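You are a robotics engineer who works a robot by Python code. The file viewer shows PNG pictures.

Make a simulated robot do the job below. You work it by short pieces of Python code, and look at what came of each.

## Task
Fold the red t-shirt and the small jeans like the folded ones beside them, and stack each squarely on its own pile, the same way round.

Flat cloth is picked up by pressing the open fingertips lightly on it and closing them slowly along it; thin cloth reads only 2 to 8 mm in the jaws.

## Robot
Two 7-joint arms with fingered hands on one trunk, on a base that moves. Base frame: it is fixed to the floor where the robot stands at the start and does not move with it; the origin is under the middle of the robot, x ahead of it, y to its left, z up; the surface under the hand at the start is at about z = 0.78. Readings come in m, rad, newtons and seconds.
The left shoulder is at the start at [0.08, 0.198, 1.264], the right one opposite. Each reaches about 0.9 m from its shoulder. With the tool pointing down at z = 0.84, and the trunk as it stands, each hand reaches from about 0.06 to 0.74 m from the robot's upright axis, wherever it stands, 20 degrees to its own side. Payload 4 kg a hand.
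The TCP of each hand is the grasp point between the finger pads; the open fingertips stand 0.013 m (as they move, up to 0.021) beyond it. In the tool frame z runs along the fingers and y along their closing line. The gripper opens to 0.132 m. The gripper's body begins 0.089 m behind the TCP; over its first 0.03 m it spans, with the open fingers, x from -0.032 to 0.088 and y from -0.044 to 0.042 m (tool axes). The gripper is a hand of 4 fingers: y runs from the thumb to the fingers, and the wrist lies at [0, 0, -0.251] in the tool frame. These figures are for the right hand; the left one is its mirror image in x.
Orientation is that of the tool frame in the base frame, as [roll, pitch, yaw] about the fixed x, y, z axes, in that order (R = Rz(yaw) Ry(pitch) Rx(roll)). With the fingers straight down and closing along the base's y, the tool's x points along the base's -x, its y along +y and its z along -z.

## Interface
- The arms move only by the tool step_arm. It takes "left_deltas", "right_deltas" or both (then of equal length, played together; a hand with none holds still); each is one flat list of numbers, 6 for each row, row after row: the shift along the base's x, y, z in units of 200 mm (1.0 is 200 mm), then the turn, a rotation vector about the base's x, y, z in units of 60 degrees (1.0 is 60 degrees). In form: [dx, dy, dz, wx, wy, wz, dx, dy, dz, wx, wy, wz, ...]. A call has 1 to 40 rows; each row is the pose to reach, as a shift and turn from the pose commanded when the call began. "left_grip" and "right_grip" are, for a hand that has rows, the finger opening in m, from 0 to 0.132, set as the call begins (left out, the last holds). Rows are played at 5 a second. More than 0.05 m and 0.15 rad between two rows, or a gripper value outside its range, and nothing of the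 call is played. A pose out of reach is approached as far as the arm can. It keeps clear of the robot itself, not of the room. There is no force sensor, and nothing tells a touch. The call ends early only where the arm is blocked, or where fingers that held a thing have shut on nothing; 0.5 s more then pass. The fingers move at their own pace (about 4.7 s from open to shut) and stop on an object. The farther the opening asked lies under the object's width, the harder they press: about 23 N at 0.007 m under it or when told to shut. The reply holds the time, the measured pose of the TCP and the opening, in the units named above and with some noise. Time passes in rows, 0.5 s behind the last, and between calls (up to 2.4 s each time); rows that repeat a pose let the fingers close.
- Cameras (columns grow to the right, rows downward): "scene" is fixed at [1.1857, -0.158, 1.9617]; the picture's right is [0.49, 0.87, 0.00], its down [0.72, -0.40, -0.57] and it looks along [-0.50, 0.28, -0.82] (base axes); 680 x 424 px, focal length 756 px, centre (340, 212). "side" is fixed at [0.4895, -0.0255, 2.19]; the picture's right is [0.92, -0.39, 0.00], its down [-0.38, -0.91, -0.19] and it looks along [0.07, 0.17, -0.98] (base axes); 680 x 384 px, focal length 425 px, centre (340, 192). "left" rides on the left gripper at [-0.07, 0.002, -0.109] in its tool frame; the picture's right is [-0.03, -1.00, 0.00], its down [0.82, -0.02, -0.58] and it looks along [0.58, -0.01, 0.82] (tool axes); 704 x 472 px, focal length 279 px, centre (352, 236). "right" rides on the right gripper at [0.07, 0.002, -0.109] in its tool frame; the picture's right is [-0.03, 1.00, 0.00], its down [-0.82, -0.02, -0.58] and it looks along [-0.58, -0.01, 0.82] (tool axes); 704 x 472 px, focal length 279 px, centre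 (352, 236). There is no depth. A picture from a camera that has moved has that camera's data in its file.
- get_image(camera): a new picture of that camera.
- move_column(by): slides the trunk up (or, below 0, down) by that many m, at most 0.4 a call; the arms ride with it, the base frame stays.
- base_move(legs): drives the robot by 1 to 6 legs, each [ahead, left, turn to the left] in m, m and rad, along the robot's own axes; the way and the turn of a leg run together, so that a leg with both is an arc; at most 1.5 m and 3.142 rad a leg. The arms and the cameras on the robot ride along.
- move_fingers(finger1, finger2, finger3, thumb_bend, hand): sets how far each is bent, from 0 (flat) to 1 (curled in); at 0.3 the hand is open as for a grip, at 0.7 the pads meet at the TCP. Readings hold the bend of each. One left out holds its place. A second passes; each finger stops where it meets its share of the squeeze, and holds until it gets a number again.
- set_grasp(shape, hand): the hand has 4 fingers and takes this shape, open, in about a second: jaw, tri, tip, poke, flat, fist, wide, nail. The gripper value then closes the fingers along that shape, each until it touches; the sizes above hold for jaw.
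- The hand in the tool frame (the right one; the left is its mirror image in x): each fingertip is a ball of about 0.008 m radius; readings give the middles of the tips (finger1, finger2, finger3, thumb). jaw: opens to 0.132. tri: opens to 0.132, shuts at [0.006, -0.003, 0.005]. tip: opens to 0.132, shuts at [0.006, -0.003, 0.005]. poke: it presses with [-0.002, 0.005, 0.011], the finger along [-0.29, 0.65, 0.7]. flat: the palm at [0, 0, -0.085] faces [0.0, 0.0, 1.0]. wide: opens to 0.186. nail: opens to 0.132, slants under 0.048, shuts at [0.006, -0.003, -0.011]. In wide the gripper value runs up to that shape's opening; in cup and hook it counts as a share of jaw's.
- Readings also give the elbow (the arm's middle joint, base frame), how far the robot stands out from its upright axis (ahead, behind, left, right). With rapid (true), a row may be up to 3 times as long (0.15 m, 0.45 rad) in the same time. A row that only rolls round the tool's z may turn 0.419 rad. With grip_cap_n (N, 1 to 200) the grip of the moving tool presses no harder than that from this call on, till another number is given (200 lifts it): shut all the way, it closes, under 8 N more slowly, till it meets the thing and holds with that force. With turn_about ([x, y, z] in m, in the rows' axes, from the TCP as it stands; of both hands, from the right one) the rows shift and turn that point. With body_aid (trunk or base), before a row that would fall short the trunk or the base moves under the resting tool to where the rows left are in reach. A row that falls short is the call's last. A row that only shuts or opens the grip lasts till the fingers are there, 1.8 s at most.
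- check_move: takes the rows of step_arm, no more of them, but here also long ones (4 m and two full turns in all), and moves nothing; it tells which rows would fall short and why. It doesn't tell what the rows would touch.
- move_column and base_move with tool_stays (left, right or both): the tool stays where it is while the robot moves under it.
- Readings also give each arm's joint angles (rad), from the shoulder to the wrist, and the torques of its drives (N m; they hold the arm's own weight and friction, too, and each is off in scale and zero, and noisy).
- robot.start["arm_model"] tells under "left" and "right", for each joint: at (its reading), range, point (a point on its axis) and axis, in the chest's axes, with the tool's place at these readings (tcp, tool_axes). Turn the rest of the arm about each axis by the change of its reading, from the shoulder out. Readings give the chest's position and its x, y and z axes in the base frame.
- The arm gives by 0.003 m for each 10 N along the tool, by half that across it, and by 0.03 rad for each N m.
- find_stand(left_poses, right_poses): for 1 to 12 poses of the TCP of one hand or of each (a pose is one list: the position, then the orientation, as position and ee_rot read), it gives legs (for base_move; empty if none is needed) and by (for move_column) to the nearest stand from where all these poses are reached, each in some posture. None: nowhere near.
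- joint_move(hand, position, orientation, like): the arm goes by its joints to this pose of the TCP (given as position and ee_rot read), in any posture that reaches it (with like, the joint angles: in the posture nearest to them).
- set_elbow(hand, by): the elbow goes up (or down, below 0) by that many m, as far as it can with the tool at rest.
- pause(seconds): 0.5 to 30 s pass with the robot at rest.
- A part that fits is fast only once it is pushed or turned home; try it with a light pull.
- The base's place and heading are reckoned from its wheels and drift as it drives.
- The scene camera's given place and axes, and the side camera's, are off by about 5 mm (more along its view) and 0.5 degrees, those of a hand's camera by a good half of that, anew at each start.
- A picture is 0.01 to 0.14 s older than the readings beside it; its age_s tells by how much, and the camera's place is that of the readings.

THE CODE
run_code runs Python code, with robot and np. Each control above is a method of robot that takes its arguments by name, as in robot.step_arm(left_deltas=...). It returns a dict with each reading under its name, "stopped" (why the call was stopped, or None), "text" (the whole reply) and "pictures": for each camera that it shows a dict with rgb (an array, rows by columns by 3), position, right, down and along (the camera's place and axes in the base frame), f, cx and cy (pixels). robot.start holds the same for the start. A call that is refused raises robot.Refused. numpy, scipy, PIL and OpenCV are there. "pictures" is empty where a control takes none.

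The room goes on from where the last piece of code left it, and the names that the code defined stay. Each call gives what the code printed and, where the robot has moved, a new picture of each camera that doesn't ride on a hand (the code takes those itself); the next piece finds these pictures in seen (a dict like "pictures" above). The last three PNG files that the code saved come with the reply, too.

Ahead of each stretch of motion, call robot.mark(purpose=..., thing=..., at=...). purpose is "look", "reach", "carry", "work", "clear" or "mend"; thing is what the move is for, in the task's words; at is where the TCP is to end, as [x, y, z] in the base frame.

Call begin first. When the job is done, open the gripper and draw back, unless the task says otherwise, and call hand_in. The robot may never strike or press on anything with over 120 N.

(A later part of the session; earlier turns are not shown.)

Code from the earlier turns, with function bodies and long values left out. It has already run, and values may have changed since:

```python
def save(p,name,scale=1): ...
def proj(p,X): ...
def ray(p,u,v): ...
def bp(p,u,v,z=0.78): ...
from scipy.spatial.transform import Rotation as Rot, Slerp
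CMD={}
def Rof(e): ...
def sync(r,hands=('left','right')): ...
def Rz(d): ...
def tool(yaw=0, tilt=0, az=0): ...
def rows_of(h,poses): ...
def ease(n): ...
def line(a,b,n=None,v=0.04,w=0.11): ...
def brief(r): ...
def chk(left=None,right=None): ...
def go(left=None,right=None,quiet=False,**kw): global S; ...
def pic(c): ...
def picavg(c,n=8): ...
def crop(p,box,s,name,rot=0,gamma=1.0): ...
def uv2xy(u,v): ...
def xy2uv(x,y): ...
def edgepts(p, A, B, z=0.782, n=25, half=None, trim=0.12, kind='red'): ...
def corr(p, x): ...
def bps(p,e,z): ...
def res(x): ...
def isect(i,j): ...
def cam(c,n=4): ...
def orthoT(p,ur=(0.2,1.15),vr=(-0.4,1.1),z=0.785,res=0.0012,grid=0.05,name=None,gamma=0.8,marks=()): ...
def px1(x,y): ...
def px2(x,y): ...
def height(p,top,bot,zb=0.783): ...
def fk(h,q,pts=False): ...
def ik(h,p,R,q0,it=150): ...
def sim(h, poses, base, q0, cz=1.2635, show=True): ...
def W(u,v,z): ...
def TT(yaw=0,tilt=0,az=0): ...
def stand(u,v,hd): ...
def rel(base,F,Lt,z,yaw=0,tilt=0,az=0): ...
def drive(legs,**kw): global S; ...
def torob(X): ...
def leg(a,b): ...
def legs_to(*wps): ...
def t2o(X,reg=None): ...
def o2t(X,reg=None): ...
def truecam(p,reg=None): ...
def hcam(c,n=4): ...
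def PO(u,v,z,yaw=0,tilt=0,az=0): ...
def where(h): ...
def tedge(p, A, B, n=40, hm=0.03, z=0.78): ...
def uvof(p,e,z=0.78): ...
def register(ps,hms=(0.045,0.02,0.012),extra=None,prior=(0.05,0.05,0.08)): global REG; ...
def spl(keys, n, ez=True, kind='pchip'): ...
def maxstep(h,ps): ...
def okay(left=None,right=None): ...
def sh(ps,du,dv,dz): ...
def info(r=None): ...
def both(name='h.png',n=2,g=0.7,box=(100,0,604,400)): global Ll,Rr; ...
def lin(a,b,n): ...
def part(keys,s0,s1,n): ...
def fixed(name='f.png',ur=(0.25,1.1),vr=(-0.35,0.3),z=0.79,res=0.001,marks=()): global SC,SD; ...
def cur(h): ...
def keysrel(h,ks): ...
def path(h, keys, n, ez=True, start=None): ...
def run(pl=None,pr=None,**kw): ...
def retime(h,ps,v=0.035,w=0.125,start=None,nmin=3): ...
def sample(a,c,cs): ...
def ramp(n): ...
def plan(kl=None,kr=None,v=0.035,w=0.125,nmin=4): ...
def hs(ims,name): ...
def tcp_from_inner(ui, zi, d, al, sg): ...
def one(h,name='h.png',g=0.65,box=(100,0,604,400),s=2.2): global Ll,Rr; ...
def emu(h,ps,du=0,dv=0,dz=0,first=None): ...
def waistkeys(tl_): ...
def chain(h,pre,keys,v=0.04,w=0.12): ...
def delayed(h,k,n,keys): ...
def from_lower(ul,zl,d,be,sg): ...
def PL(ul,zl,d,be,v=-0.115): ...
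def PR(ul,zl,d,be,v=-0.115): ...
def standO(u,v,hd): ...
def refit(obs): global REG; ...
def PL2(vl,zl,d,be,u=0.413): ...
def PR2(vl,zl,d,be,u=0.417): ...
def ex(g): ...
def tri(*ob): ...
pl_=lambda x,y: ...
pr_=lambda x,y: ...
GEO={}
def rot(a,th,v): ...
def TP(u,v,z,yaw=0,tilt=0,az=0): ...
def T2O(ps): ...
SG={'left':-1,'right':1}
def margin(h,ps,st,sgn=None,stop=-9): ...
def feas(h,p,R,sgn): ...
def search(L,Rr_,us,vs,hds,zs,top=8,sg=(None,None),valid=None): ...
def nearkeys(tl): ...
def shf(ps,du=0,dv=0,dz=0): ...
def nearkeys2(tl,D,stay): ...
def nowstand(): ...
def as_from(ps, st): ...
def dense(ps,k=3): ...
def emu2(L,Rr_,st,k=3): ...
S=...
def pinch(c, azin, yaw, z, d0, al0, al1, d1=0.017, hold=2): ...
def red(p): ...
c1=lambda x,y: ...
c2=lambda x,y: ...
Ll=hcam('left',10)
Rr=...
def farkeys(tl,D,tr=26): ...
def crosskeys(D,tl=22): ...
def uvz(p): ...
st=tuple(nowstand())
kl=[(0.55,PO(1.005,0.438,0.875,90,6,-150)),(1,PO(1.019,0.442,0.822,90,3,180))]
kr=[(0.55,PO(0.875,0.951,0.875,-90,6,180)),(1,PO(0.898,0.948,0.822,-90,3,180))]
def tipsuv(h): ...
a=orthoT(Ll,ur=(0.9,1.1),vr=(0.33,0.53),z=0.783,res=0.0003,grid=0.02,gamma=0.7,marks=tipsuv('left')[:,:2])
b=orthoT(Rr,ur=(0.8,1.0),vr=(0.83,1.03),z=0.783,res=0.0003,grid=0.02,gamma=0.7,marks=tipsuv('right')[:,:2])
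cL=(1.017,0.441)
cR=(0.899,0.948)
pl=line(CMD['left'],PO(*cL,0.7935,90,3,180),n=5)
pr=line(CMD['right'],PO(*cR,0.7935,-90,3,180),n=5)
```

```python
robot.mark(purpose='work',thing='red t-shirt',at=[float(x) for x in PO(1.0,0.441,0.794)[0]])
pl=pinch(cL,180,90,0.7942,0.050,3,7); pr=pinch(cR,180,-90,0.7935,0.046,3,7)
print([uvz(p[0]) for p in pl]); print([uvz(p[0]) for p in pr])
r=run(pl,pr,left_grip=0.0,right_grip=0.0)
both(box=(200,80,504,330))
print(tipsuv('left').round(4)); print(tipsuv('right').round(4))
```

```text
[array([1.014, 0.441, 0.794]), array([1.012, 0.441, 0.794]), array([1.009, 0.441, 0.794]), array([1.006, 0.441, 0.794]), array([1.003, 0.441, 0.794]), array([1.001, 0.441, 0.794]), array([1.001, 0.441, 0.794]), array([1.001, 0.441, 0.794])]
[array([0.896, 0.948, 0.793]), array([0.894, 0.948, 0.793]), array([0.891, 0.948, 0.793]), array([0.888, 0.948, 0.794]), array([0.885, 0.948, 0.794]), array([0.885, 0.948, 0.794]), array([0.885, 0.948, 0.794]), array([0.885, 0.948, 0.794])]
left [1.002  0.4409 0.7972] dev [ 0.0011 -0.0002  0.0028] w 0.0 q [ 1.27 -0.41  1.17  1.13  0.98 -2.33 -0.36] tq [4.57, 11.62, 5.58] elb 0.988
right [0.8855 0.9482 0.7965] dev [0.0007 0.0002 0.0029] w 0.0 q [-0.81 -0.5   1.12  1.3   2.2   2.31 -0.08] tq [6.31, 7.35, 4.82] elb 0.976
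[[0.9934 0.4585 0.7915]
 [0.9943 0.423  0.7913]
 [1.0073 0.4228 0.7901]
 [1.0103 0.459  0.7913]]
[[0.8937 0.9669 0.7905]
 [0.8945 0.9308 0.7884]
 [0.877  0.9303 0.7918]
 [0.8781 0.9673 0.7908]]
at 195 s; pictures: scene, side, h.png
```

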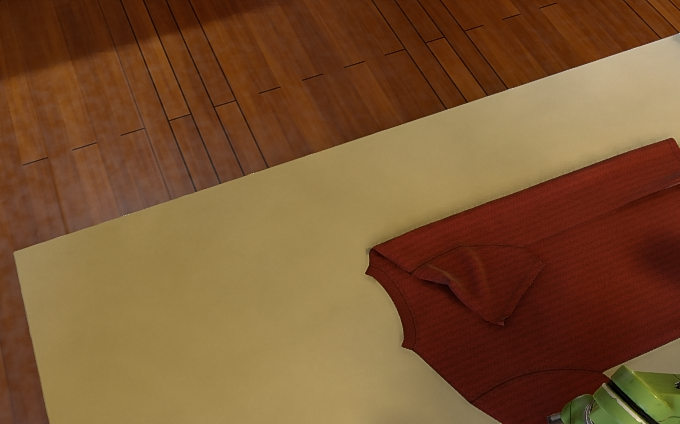

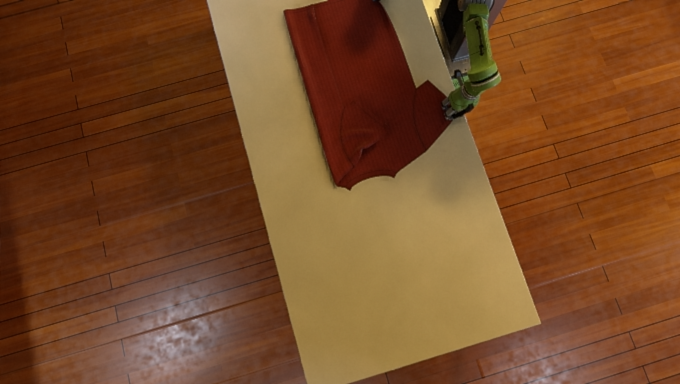

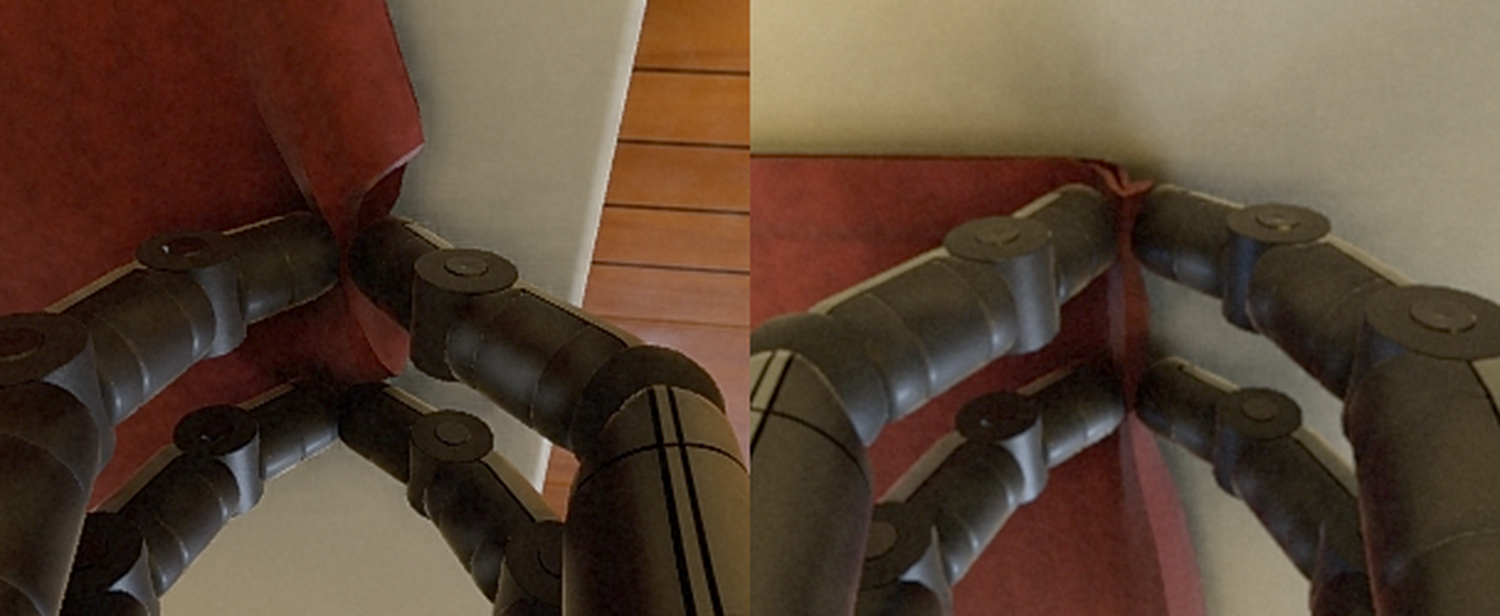

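```python
Ll=hcam('left',4); crop(Ll,(280,110,420,280),7,'l.png',0,0.55)
Rr=hcam('right',4); crop(Rr,(290,120,430,290),7,'r.png',0,0.55)
```

```text
at 195 s; pictures: l.png, r.png
```

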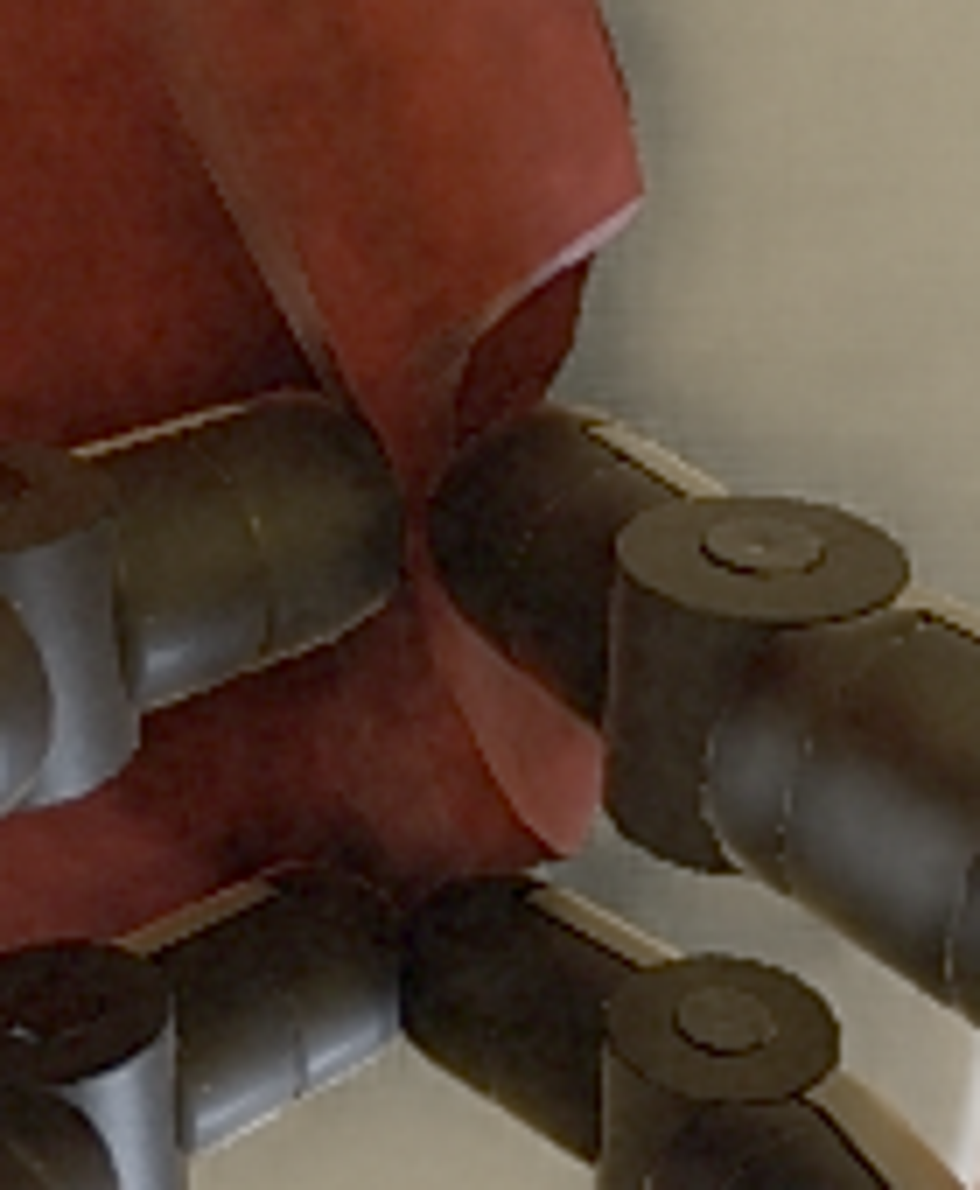

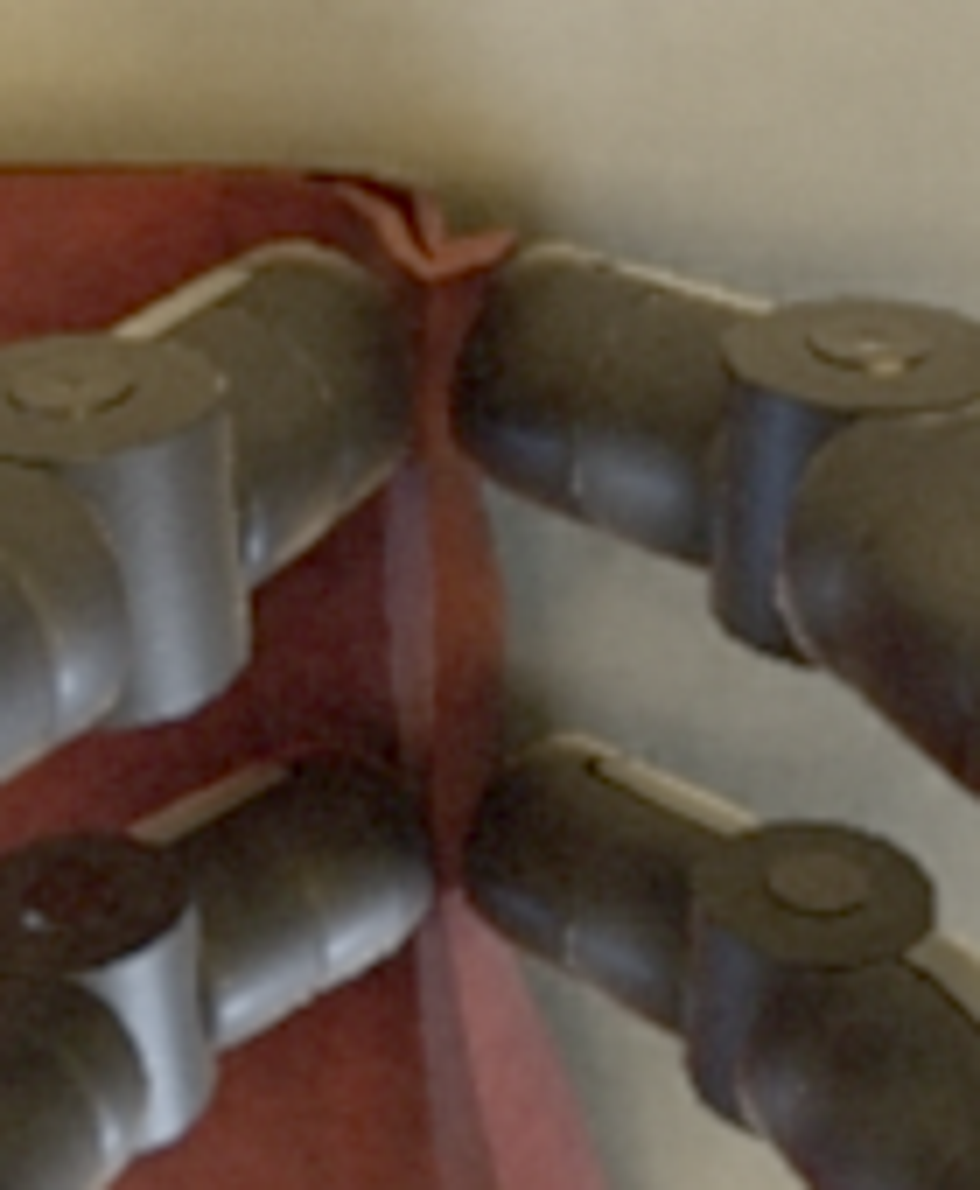

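```python
kl=[(0.45,PO(0.965,0.441,0.868,90,4,180)),(1,PO(0.863,0.441,0.938,90,0,0))]
kr=[(0.45,PO(0.880,0.948,0.816,-90,1,180)),(1,PO(0.863,0.948,0.840,-90,8,0))]
pl,pr=plan(kl,kr,v=0.022)
robot.mark(purpose='work',thing='red t-shirt',at=[float(x) for x in PO(0.625,0.441,0.815)[0]])
r=run(pl,pr)
both(box=(60,0,644,400))
```

```text
left [0.8631 0.4411 0.9382] dev [0.0001 0.0001 0.0002] w 0.0 q [ 0.91 -0.03  1.47  0.57  1.15 -2.7   0.26] tq [10.41, 14.83, 6.31] elb 1.092
right [0.8633 0.9486 0.8396] dev [ 0.0003  0.0005 -0.0004] w 0.0 q [-0.66 -0.33  1.35  0.86  2.14  2.63 -0.42] tq [11.38, 11.67, 6.32] elb 1.031
at 199 s; pictures: scene, side, h.png
```

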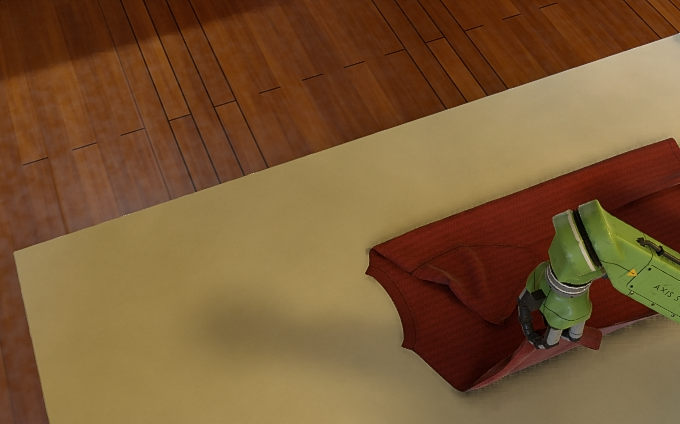

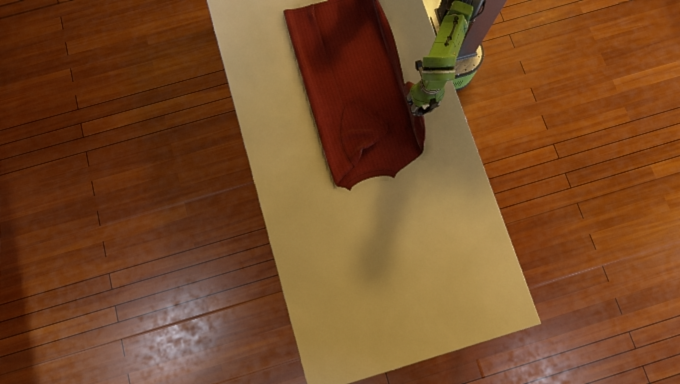

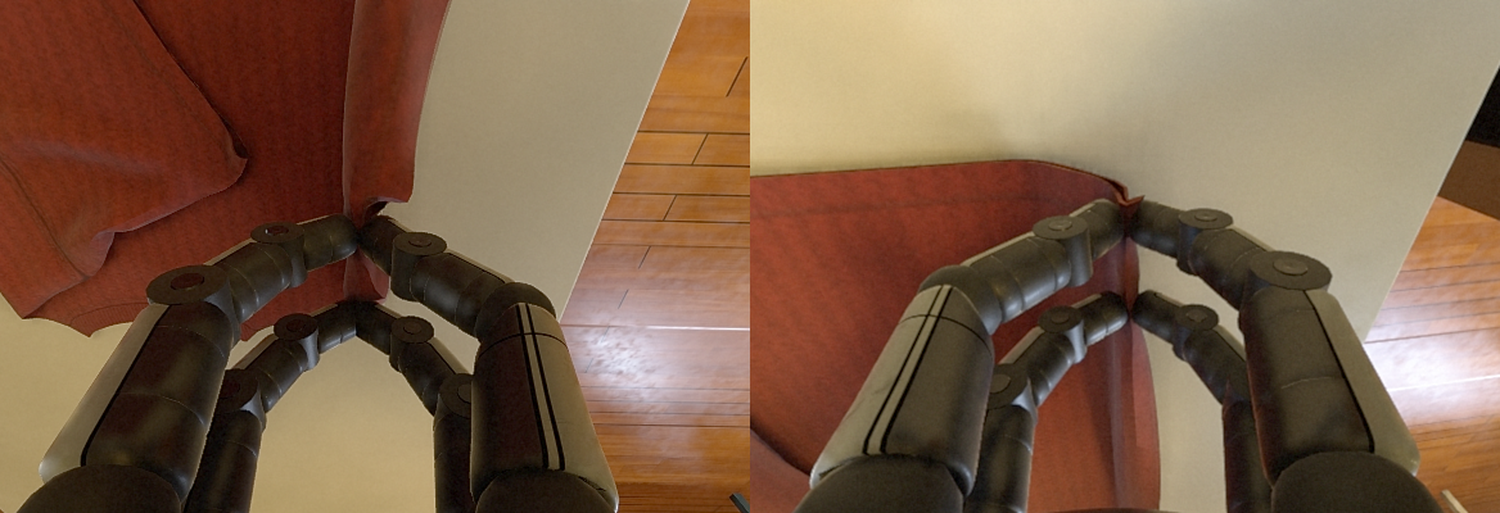

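```python
n=nowstand()
r=drive(legs_to(standO(n[0]-0.10,n[1],n[2])))
print(nowstand(),where('left'),where('right'))
both(box=(60,0,644,400))
fixed('f.png',(0.45,1.1),(0.2,1.05),0.785,0.0012)
```

```text
time 201.3 | stopped None
left_position [0.9204, 0.3249, 0.9378] | left_ee_rot [3.14, -0.002, -1.63] | left_grip_width 0.0
left_joint angles [0.913, -0.035, 1.475, 0.578, 1.148, -2.697, 0.255]
right_position [0.9517, 0.8305, 0.8399] | right_ee_rot [3.0, 0.002, 1.513] | right_grip_width 0.0
right_joint angles [-0.658, -0.328, 1.356, 0.852, 2.138, 2.637, -0.428]
robot x, y, heading [1.3299, 0.8513, 3.054] | chest position [1.3235, 0.8531, 1.2459]
[  1.13915006   0.99182458 178.46806273   1.2459    ] [0.7624 0.4415 0.9378] [0.7629 0.9481 0.8399]
at 202 s; pictures: scene, side, h.png, f.png
```

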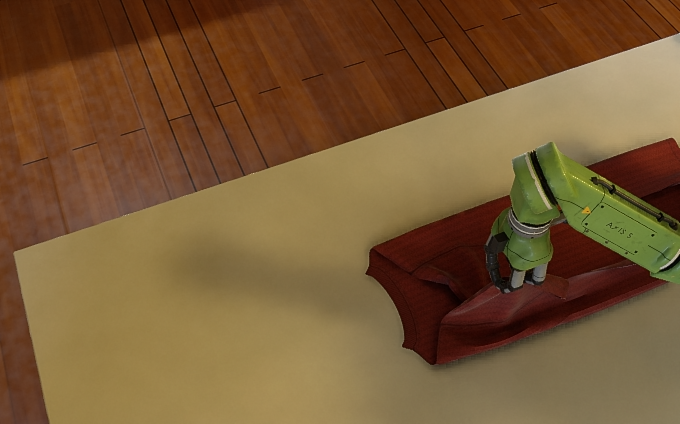

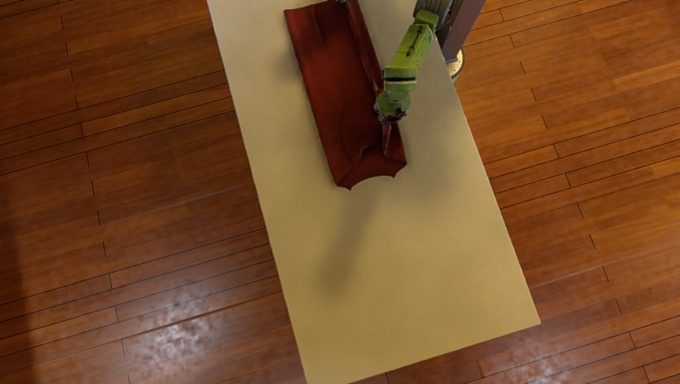

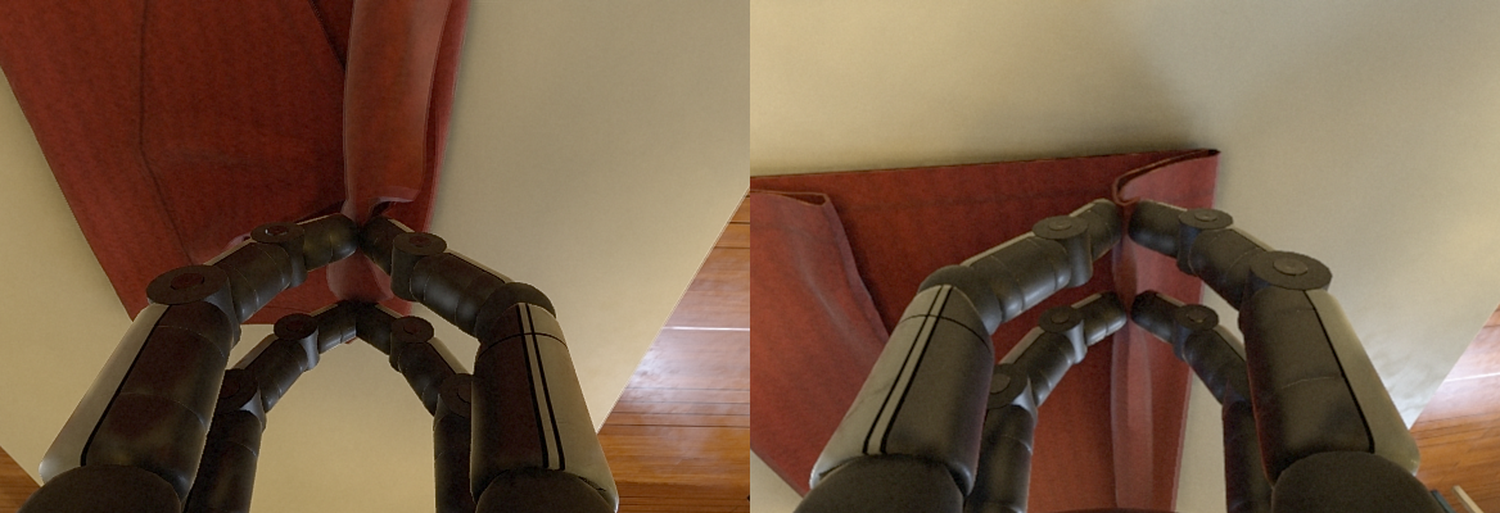

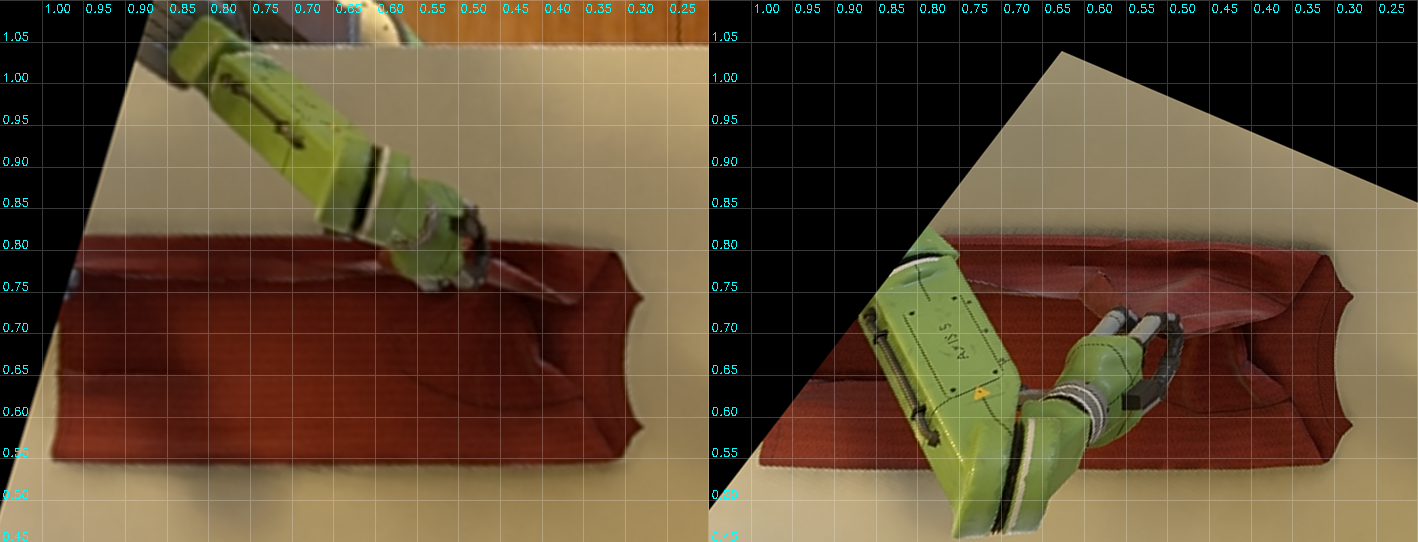

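```python
kl=[(0.5,PO(0.682,0.441,0.893,90,7,0)),(1,PO(0.620,0.441,0.820,90,13,0))]
kr=[(0.5,PO(0.748,0.948,0.825,-90,17,0)),(1,PO(0.737,0.948,0.807,-90,26,0))]
pl,pr=plan(kl,kr,v=0.022)
r=run(pl,pr)
both(box=(60,0,644,400))
fixed('f.png',(0.45,1.1),(0.2,1.05),0.785,0.0012)
```

```text
left [0.6211 0.4411 0.8203] dev [0.0011 0.     0.0003] w 0.0 q [ 0.65  0.87  0.36  0.31  0.6  -2.13  0.09] tq [18.18, 14.31, 6.7] elb 1.114
right [0.7373 0.9485 0.8074] dev [0.0004 0.0005 0.0004] w 0.0 q [-0.54  0.1   1.18  0.32  2.3   2.62 -0.51] tq [16.58, 11.77, 5.17] elb 1.063
at 205 s; pictures: scene, side, h.png, f.png
```

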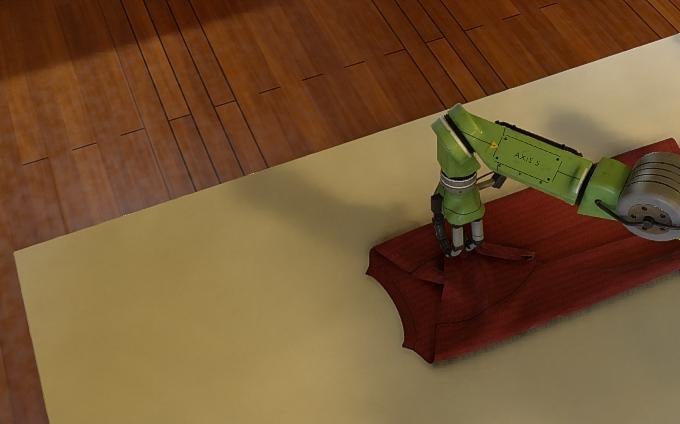

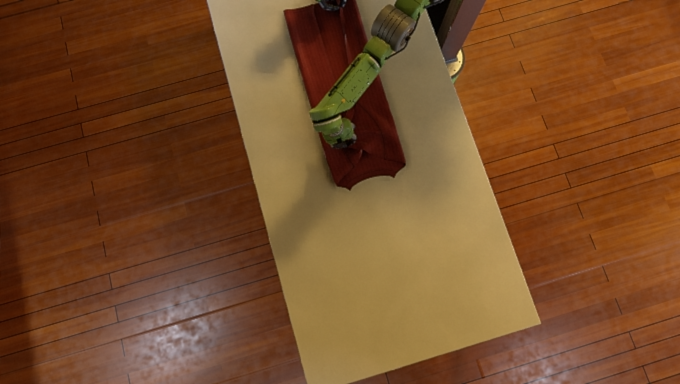

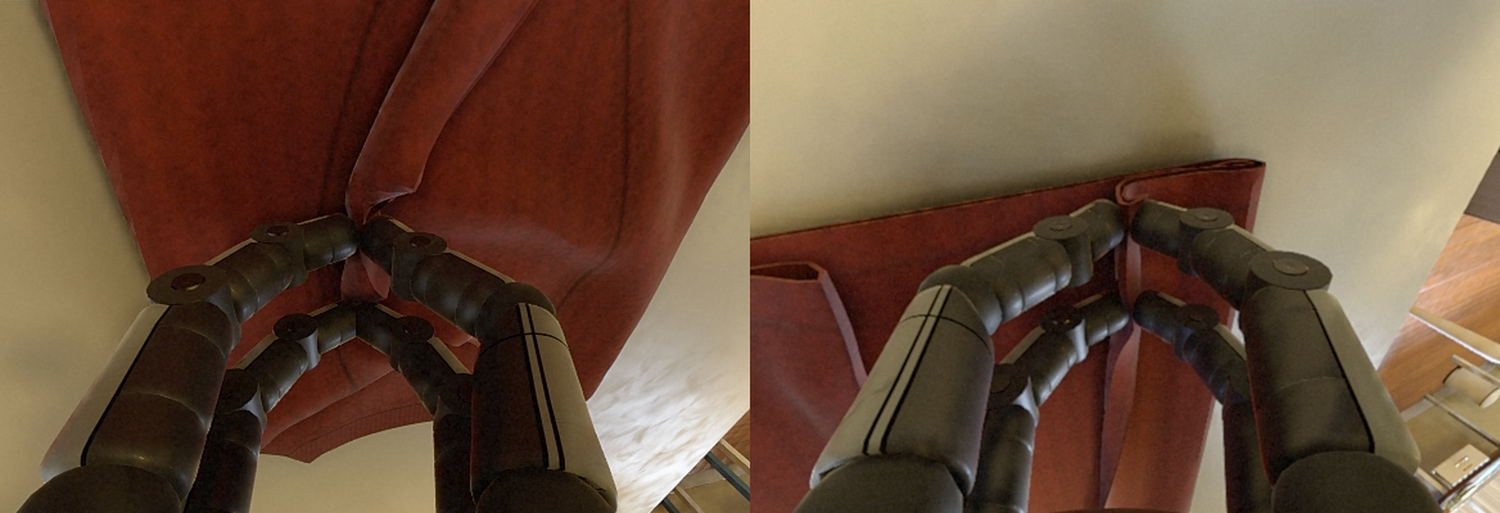

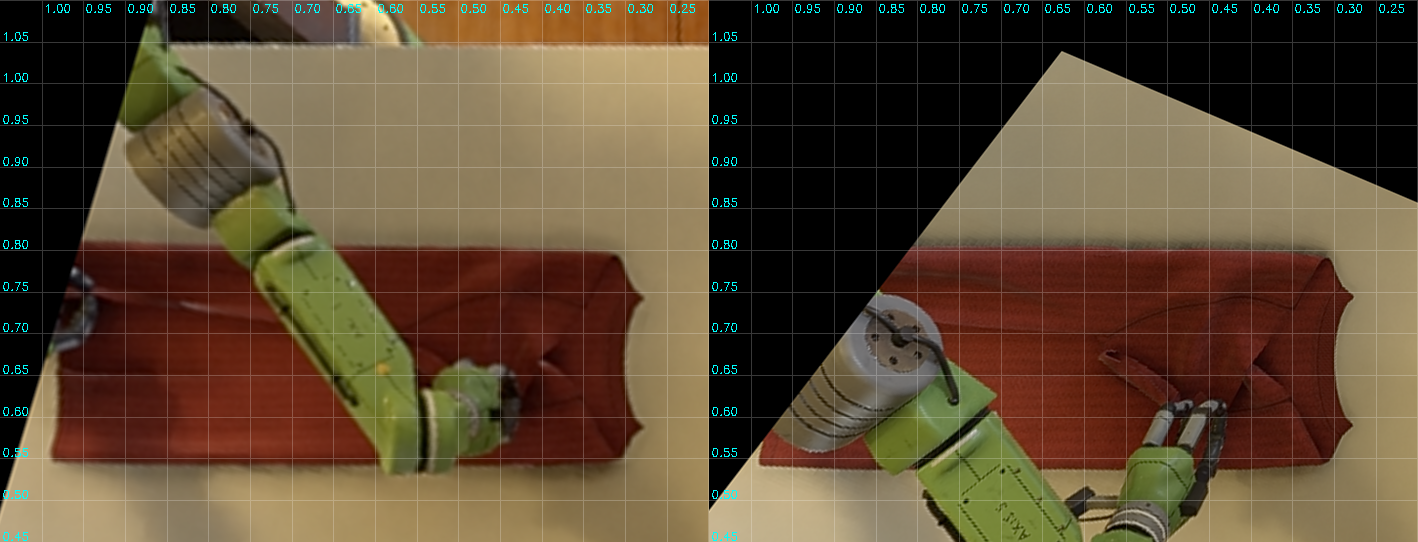

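```python
def seq(h,keys):
    # keys: (row,pose); smooth interpolation, one pose per row
    n=keys[-1][0]; return path(h,[(k/n,p) for k,p in keys],n,ez=False)
pl=seq('left',[(4,PO(0.610,0.442,0.819,90,9,0)),(9,PO(0.572,0.447,0.818,90,0,0)),(12,PO(0.556,0.452,0.838,90,4,180)),(14,PO(0.555,0.456,0.862,90,6,180))])
pr=seq('right',[(4,PO(0.726,0.948,0.808,-90,16,0)),(9,PO(0.692,0.948,0.809,-90,6,0)),(12,PO(0.680,0.948,0.832,-90,2,0)),(14,PO(0.682,0.949,0.856,-90,0,0))])
print(okay(pl,pr))
robot.mark(purpose='clear',thing='red t-shirt',at=[float(x) for x in pl[-1][0]])
r=run(pl,pr,left_grip=0.026,right_grip=0.026)
both(box=(60,0,644,400))
fixed('f.png',(0.45,1.1),(0.2,1.05),0.785,0.0012)
```

```text
ok
left [0.5558 0.4564 0.8621] dev [0.0009 0.0003 0.0001] w 0.0252 q [ 0.65  0.65  0.61  0.5   0.75 -2.05  0.07] tq [17.74, 14.43, 6.27] elb 1.094
right [0.6831 0.9493 0.8559] dev [ 0.0011  0.0002 -0.0001] w 0.027 q [-0.6  -0.14  1.31  0.72  2.22  2.41 -0.34] tq [13.92, 11.52, 6.13] elb 1.047
at 208 s; pictures: scene, side, h.png, f.png
```

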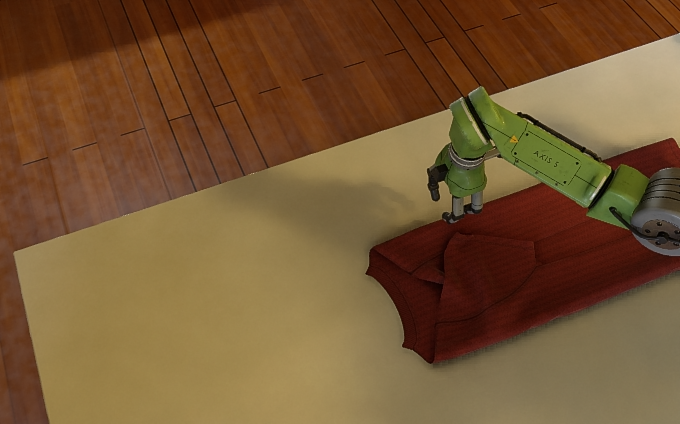

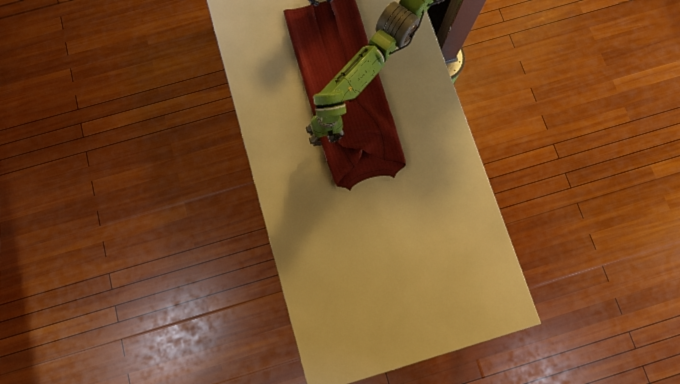

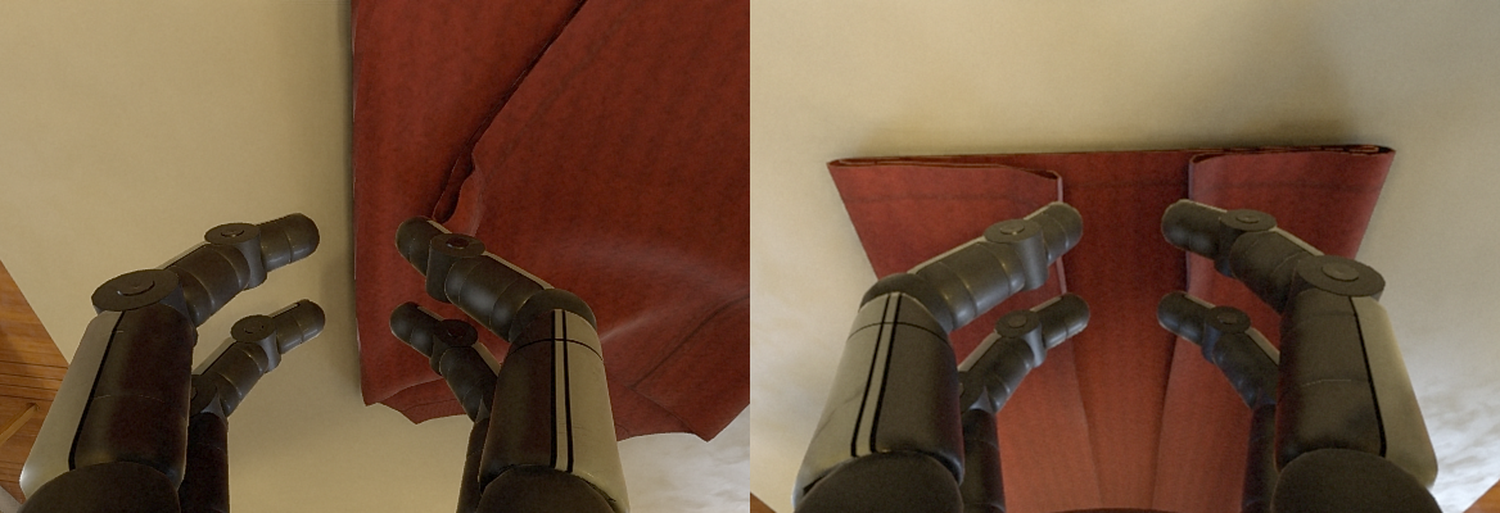

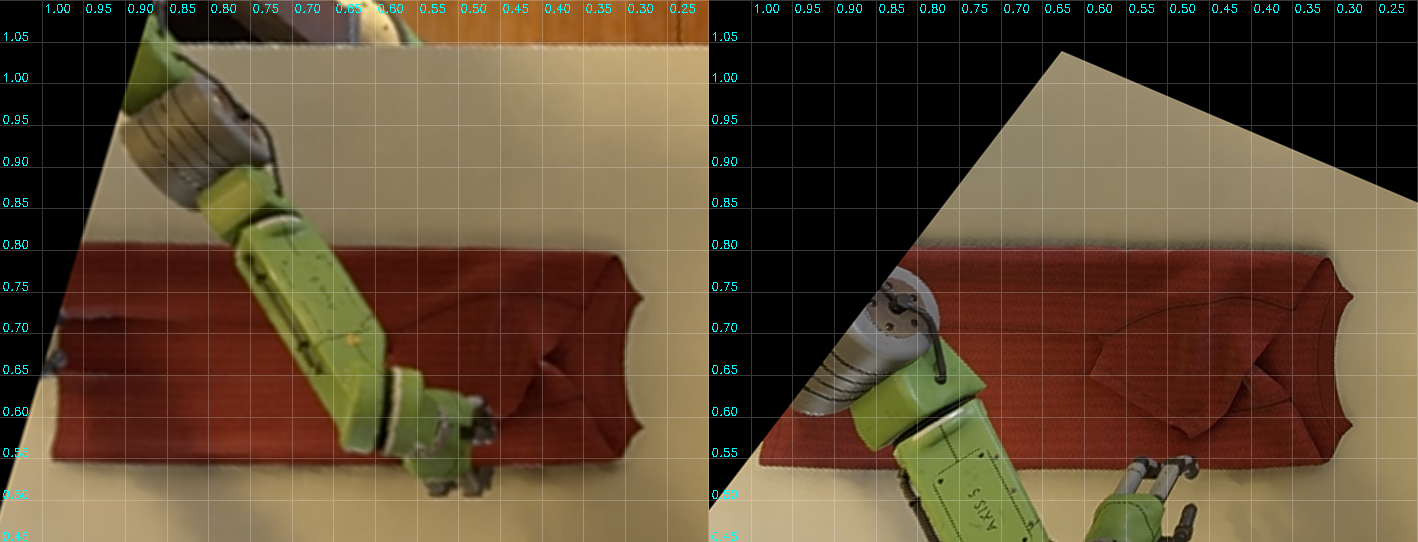

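```python
Rr=hcam('right',4)
a=orthoT(Rr,ur=(0.5,0.85),vr=(0.85,1.03),z=0.785,res=0.0004,grid=0.02,gamma=0.7,name='o.png')
crop(Rr,(100,80,620,200),2.8,'r.png',0,0.6)
import time; t0=time.time()
def ck(D,tl=22,uL=0.575,uR=0.775):
    z=0.79+0.8*np.sqrt(0.32**2-(D/2)**2)
    f=lambda u,y:[TP(u,0.962,0.795,y,6,-90),TP(u,0.635+D/2,z,y,2,90)]+shf([TP(u,0.325,0.815,y,tl,90),TP(u,0.285,0.815,y,4,90)],0,D)
    return f(uL,180),f(uR,180)
for D in (0.3,0.4,0.5):
    print('D',D); Lk,Rk=ck(D)
    o=search(Lk,Rk,(1.14,1.18,1.22),np.arange(0.5,1.0,0.06),(120,135,150,165),(1.26,1.32,1.38),top=4)
print(time.time()-t0)
```

```text
D 0.3
0.062 [  1.14   0.56 120.     1.32]
0.034 [  1.14   0.74 150.     1.32]
0.03 [  1.14   0.62 135.     1.32]
0.021 [  1.18   0.62 135.     1.26]
D 0.4
0.153 [  1.18   0.68 135.     1.32]
0.145 [  1.14   0.68 135.     1.32]
0.124 [  1.22   0.68 135.     1.26]
0.117 [  1.14   0.68 135.     1.38]
D 0.5
0.328 [  1.18   0.74 135.     1.32]
0.28 [  1.18   0.8  150.     1.32]
0.276 [  1.22   0.74 135.     1.26]
0.274 [  1.18   0.92 165.     1.32]
0.9794063568115234
at 208 s; pictures: o.png, r.png
```

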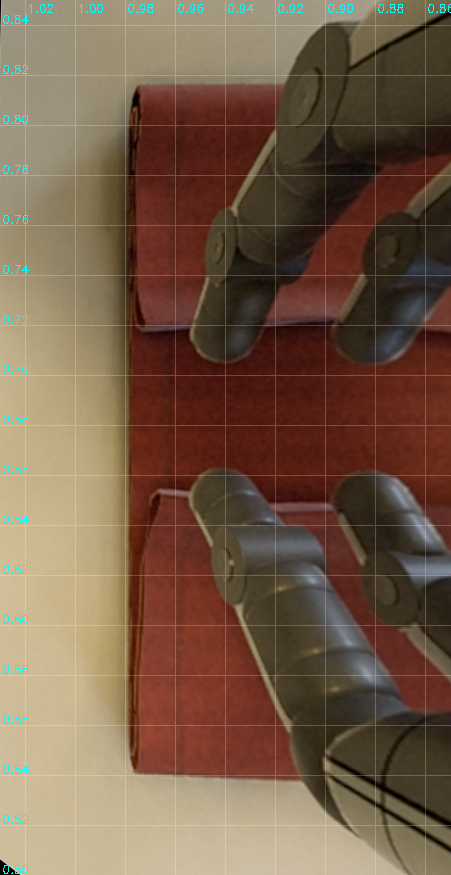

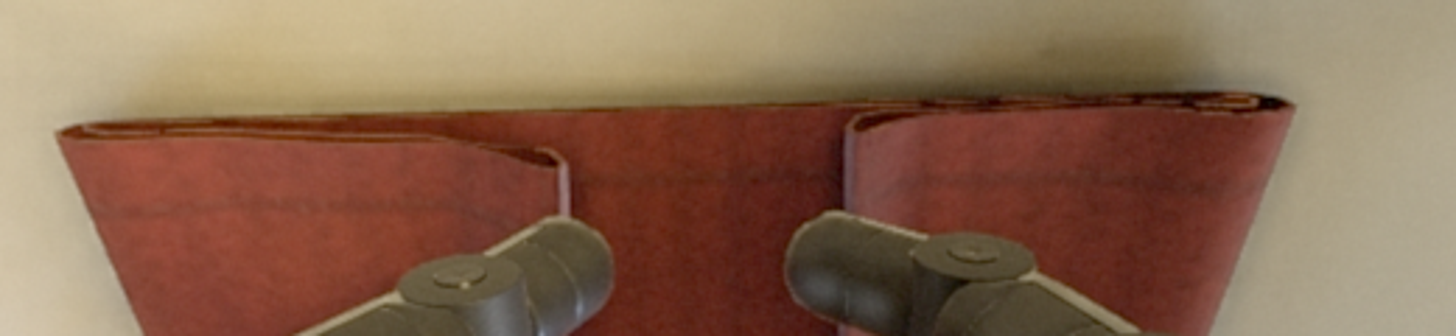

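```python
def links(h,pose,st):
    p,R=pose; Rm=R if isinstance(R,np.ndarray) else R.as_matrix()
    M=Rz(st[2]).inv().as_matrix(); pp=M@(p-[st[0],st[1],st[3]])-[0.004,0.003,0]; RR=M@Rm
    m,q=feas(h,pp,RR,SG[h])
    if q is None: return m,None
    g=GEO[h]; Pq=g['P']; c=lambda v:v[0]+1j*v[2]; l1,l2=c(Pq[2]),c(Pq[3]-Pq[2])
    w=pp-0.251*RR[:,2]; d=w-g['sho']; az=np.arctan2(d[1],d[0])
    A=l1*np.exp(1j*q[1]); B=A+l2*np.exp(1j*(q[1]+q[2]))
    f=lambda z:g['sho']+np.array([z.real*np.cos(az),z.real*np.sin(az),z.imag])
    return m,np.array([g['sho'],f(A),f(B),w,pp-0.10*RR[:,2]])
def dens(P,k=7): return np.vstack([np.linspace(a,b,k) for a,b in zip(P[:-1],P[1:])])
def pairclear(Lk,Rk,st):
    ms=[];cs=[]
    for a,b in zip(Lk,Rk):
        ml,Pl=links('left',a,st); mr,Pr=links('right',b,st); ms.append(min(ml,mr))
        if ms[-1]<-0.05: return np.array(ms),np.array([0.0])
        cs.append(np.linalg.norm(dens(Pl)[:,None]-dens(Pr)[None],axis=2).min())
    return np.array(ms),np.array(cs)
def search2(Lk,Rk,us,vs,hds,zs,top=4,need=0.14):
    Lk=[(p,R.as_matrix()) for p,R in Lk]; Rk=[(p,R.as_matrix()) for p,R in Rk]; out=[]
    for u in us:
        for v in vs:
            for hd in hds:
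                for z in zs:
                    m,c=pairclear(Lk,Rk,(u,v,hd,z)); out.append((min(m.min(),0.15+(c.min()-need)*6),m.min(),c.min(),(u,v,hd,z)))
    out.sort(key=lambda x:-x[0])
    for o in out[:top]: print(np.round(o[:3],3),np.round(o[3],3))
    return out
print(GEO['left']['P'],GEO['left']['sho'])
print(pairclear(*ck(0.5),(1.18,0.74,135,1.32)))
for D,tl in ((0.5,22),(0.5,12),(0.56,22),(0.56,12),(0.6,15)):
    Lk,Rk=ck(D,tl); print('D',D,tl,'left far')
    search2(Lk,Rk,(1.14,1.18),np.arange(0.46,0.9,0.04),(105,120,135,150),(1.26,1.32,1.38),top=2)
    print('right far'); search2(Rk,Lk,(1.14,1.18),np.arange(0.95,1.4,0.04),(210,225,240,255),(1.26,1.32,1.38),top=2)
```

```text
[[-3.13830670e-04 -1.55711946e-04  1.00100036e-01]
 [ 0.00000000e+00  0.00000000e+00  0.00000000e+00]
 [ 4.01899471e-04  2.27726333e-04 -1.67852723e-01]
 [ 3.68206826e-02  5.06406114e-04 -3.35678420e-01]
 [ 1.02909808e-03  6.42854019e-04 -4.33480280e-01]
 [ 1.56812518e-03  9.65301649e-04 -6.40871614e-01]
 [ 1.76708736e-03  1.11900721e-03 -7.10872591e-01]] [0.07681383 0.19555571 0.00059996]
(array([0.35329025, 0.32838695, 0.37081131, 0.41119194]), array([0.12985385, 0.09945907, 0.03808467, 0.05551434]))
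D 0.5 22 left far
[-0.019  0.13   0.112] [  1.14   0.54 120.     1.26]
[-0.072  0.126  0.103] [  1.14   0.62 135.     1.26]
right far
[-0.016  0.073  0.112] [  1.14   1.19 240.     1.26]
[-0.079  0.124  0.102] [  1.14   1.11 225.     1.26]
D 0.5 12 left far
[0.028 0.13  0.12 ] [  1.14   0.54 120.     1.26]
[-0.033  0.126  0.109] [  1.14   0.62 135.     1.26]
right far
[0.051 0.097 0.123] [  1.14   1.23 240.     1.26]
[-0.01   0.134  0.113] [  1.14   1.15 225.     1.26]
D 0.56 22 left far
[0.079 0.13  0.128] [  1.14   0.54 120.     1.26]
[0.021 0.217 0.119] [  1.14   0.62 135.     1.26]
right far
[0.051 0.194 0.123] [  1.14   1.23 240.     1.26]
[0.046 0.046 0.124] [  1.14   1.19 225.     1.26]
D 0.56 12 left far
[0.115 0.13  0.134] [  1.14   0.54 120.     1.26]
[0.061 0.217 0.125] [  1.14   0.62 135.     1.26]
right far
[0.112 0.219 0.134] [  1.14   1.27 240.     1.26]
[0.07  0.07  0.134] [  1.14   1.23 225.     1.26]
D 0.6 15 left far
[0.13  0.13  0.142] [  1.14   0.54 120.     1.26]
[0.113 0.368 0.134] [  1.14   0.58 120.     1.26]
right far
[0.154 0.154 0.143] [  1.14   1.31 240.     1.26]
[0.113 0.244 0.134] [  1.14   1.23 225.     1.26]
at 208 s; pictures: none, as the robot has not moved
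```

```python
p=np.array([0.9503,1.6197,0.9605]); R=Rof([-2.88,-0.007,3.037]); b=np.array([0.9623,2.0792,-1.672])
camp=p+R.apply([0.07,0.002,-0.109]); rt=R.apply([-0.03,1,0]); dn=R.apply([-0.82,-0.02,-0.58]); al=R.apply([-0.58,-0.01,0.82])
def rr(px,z):
    d=al+rt*(px[0]/2-352)/279+dn*(px[1]/2-236)/279; X=camp+d*(z-camp[2])/d[2]
    return Rot.from_euler('z',-b[2]).apply(X-[b[0],b[1],0]).round(3)
for z in (0.15,0.2,0.25,0.3):
    print(z,'left side',rr((1200,312),z),'front',rr((1055,130),z),'col corner',rr((1310,252),z),'col',rr((1345,245),z))
SD=cam('side',3); crop(SD,(400,0,520,110),8,'t.png',0,0.6)
n=nowstand()
def r2t(F,L,z):
    a=np.radians(n[2]); return W(n[0]+F*np.cos(a)-L*np.sin(a),n[1]+F*np.sin(a)+L*np.cos(a),z)
for L in (0.1,0.12,0.14,0.16):
    print(L,[ ((np.array(proj(SD,r2t(F,L,z))[0]).ravel()[:2]-[400,0])*8).round(0) for F in(-0.04,-0.16) for z in (0.3,0.78)])
```

```text
0.15 left side [-0.035  0.248  0.15 ] front [0.213 0.028 0.15 ] col corner [-0.12   0.165  0.15 ] col [-0.151  0.156  0.15 ]
0.2 left side [-0.009  0.232  0.2  ] front [0.224 0.024 0.2  ] col corner [-0.09   0.154  0.2  ] col [-0.119  0.146  0.2  ]
0.25 left side [0.016 0.217 0.25 ] front [0.236 0.021 0.25 ] col corner [-0.06   0.143  0.25 ] col [-0.088  0.135  0.25 ]
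0.3 left side [0.041 0.202 0.3  ] front [0.248 0.017 0.3  ] col corner [-0.03   0.133  0.3  ] col [-0.056  0.125  0.3  ]
0.1 [array([233., 441.]), array([441., -80.]), array([424., 393.]), array([ 689., -141.])]
0.12 [array([243., 471.]), array([455., -43.]), array([434., 422.]), array([ 703., -104.])]
0.14 [array([253., 500.]), array([468.,  -5.]), array([444., 452.]), array([717., -66.])]
0.16 [array([263., 530.]), array([482.,  33.]), array([455., 482.]), array([731., -29.])]
at 208 s; pictures: t.png
```

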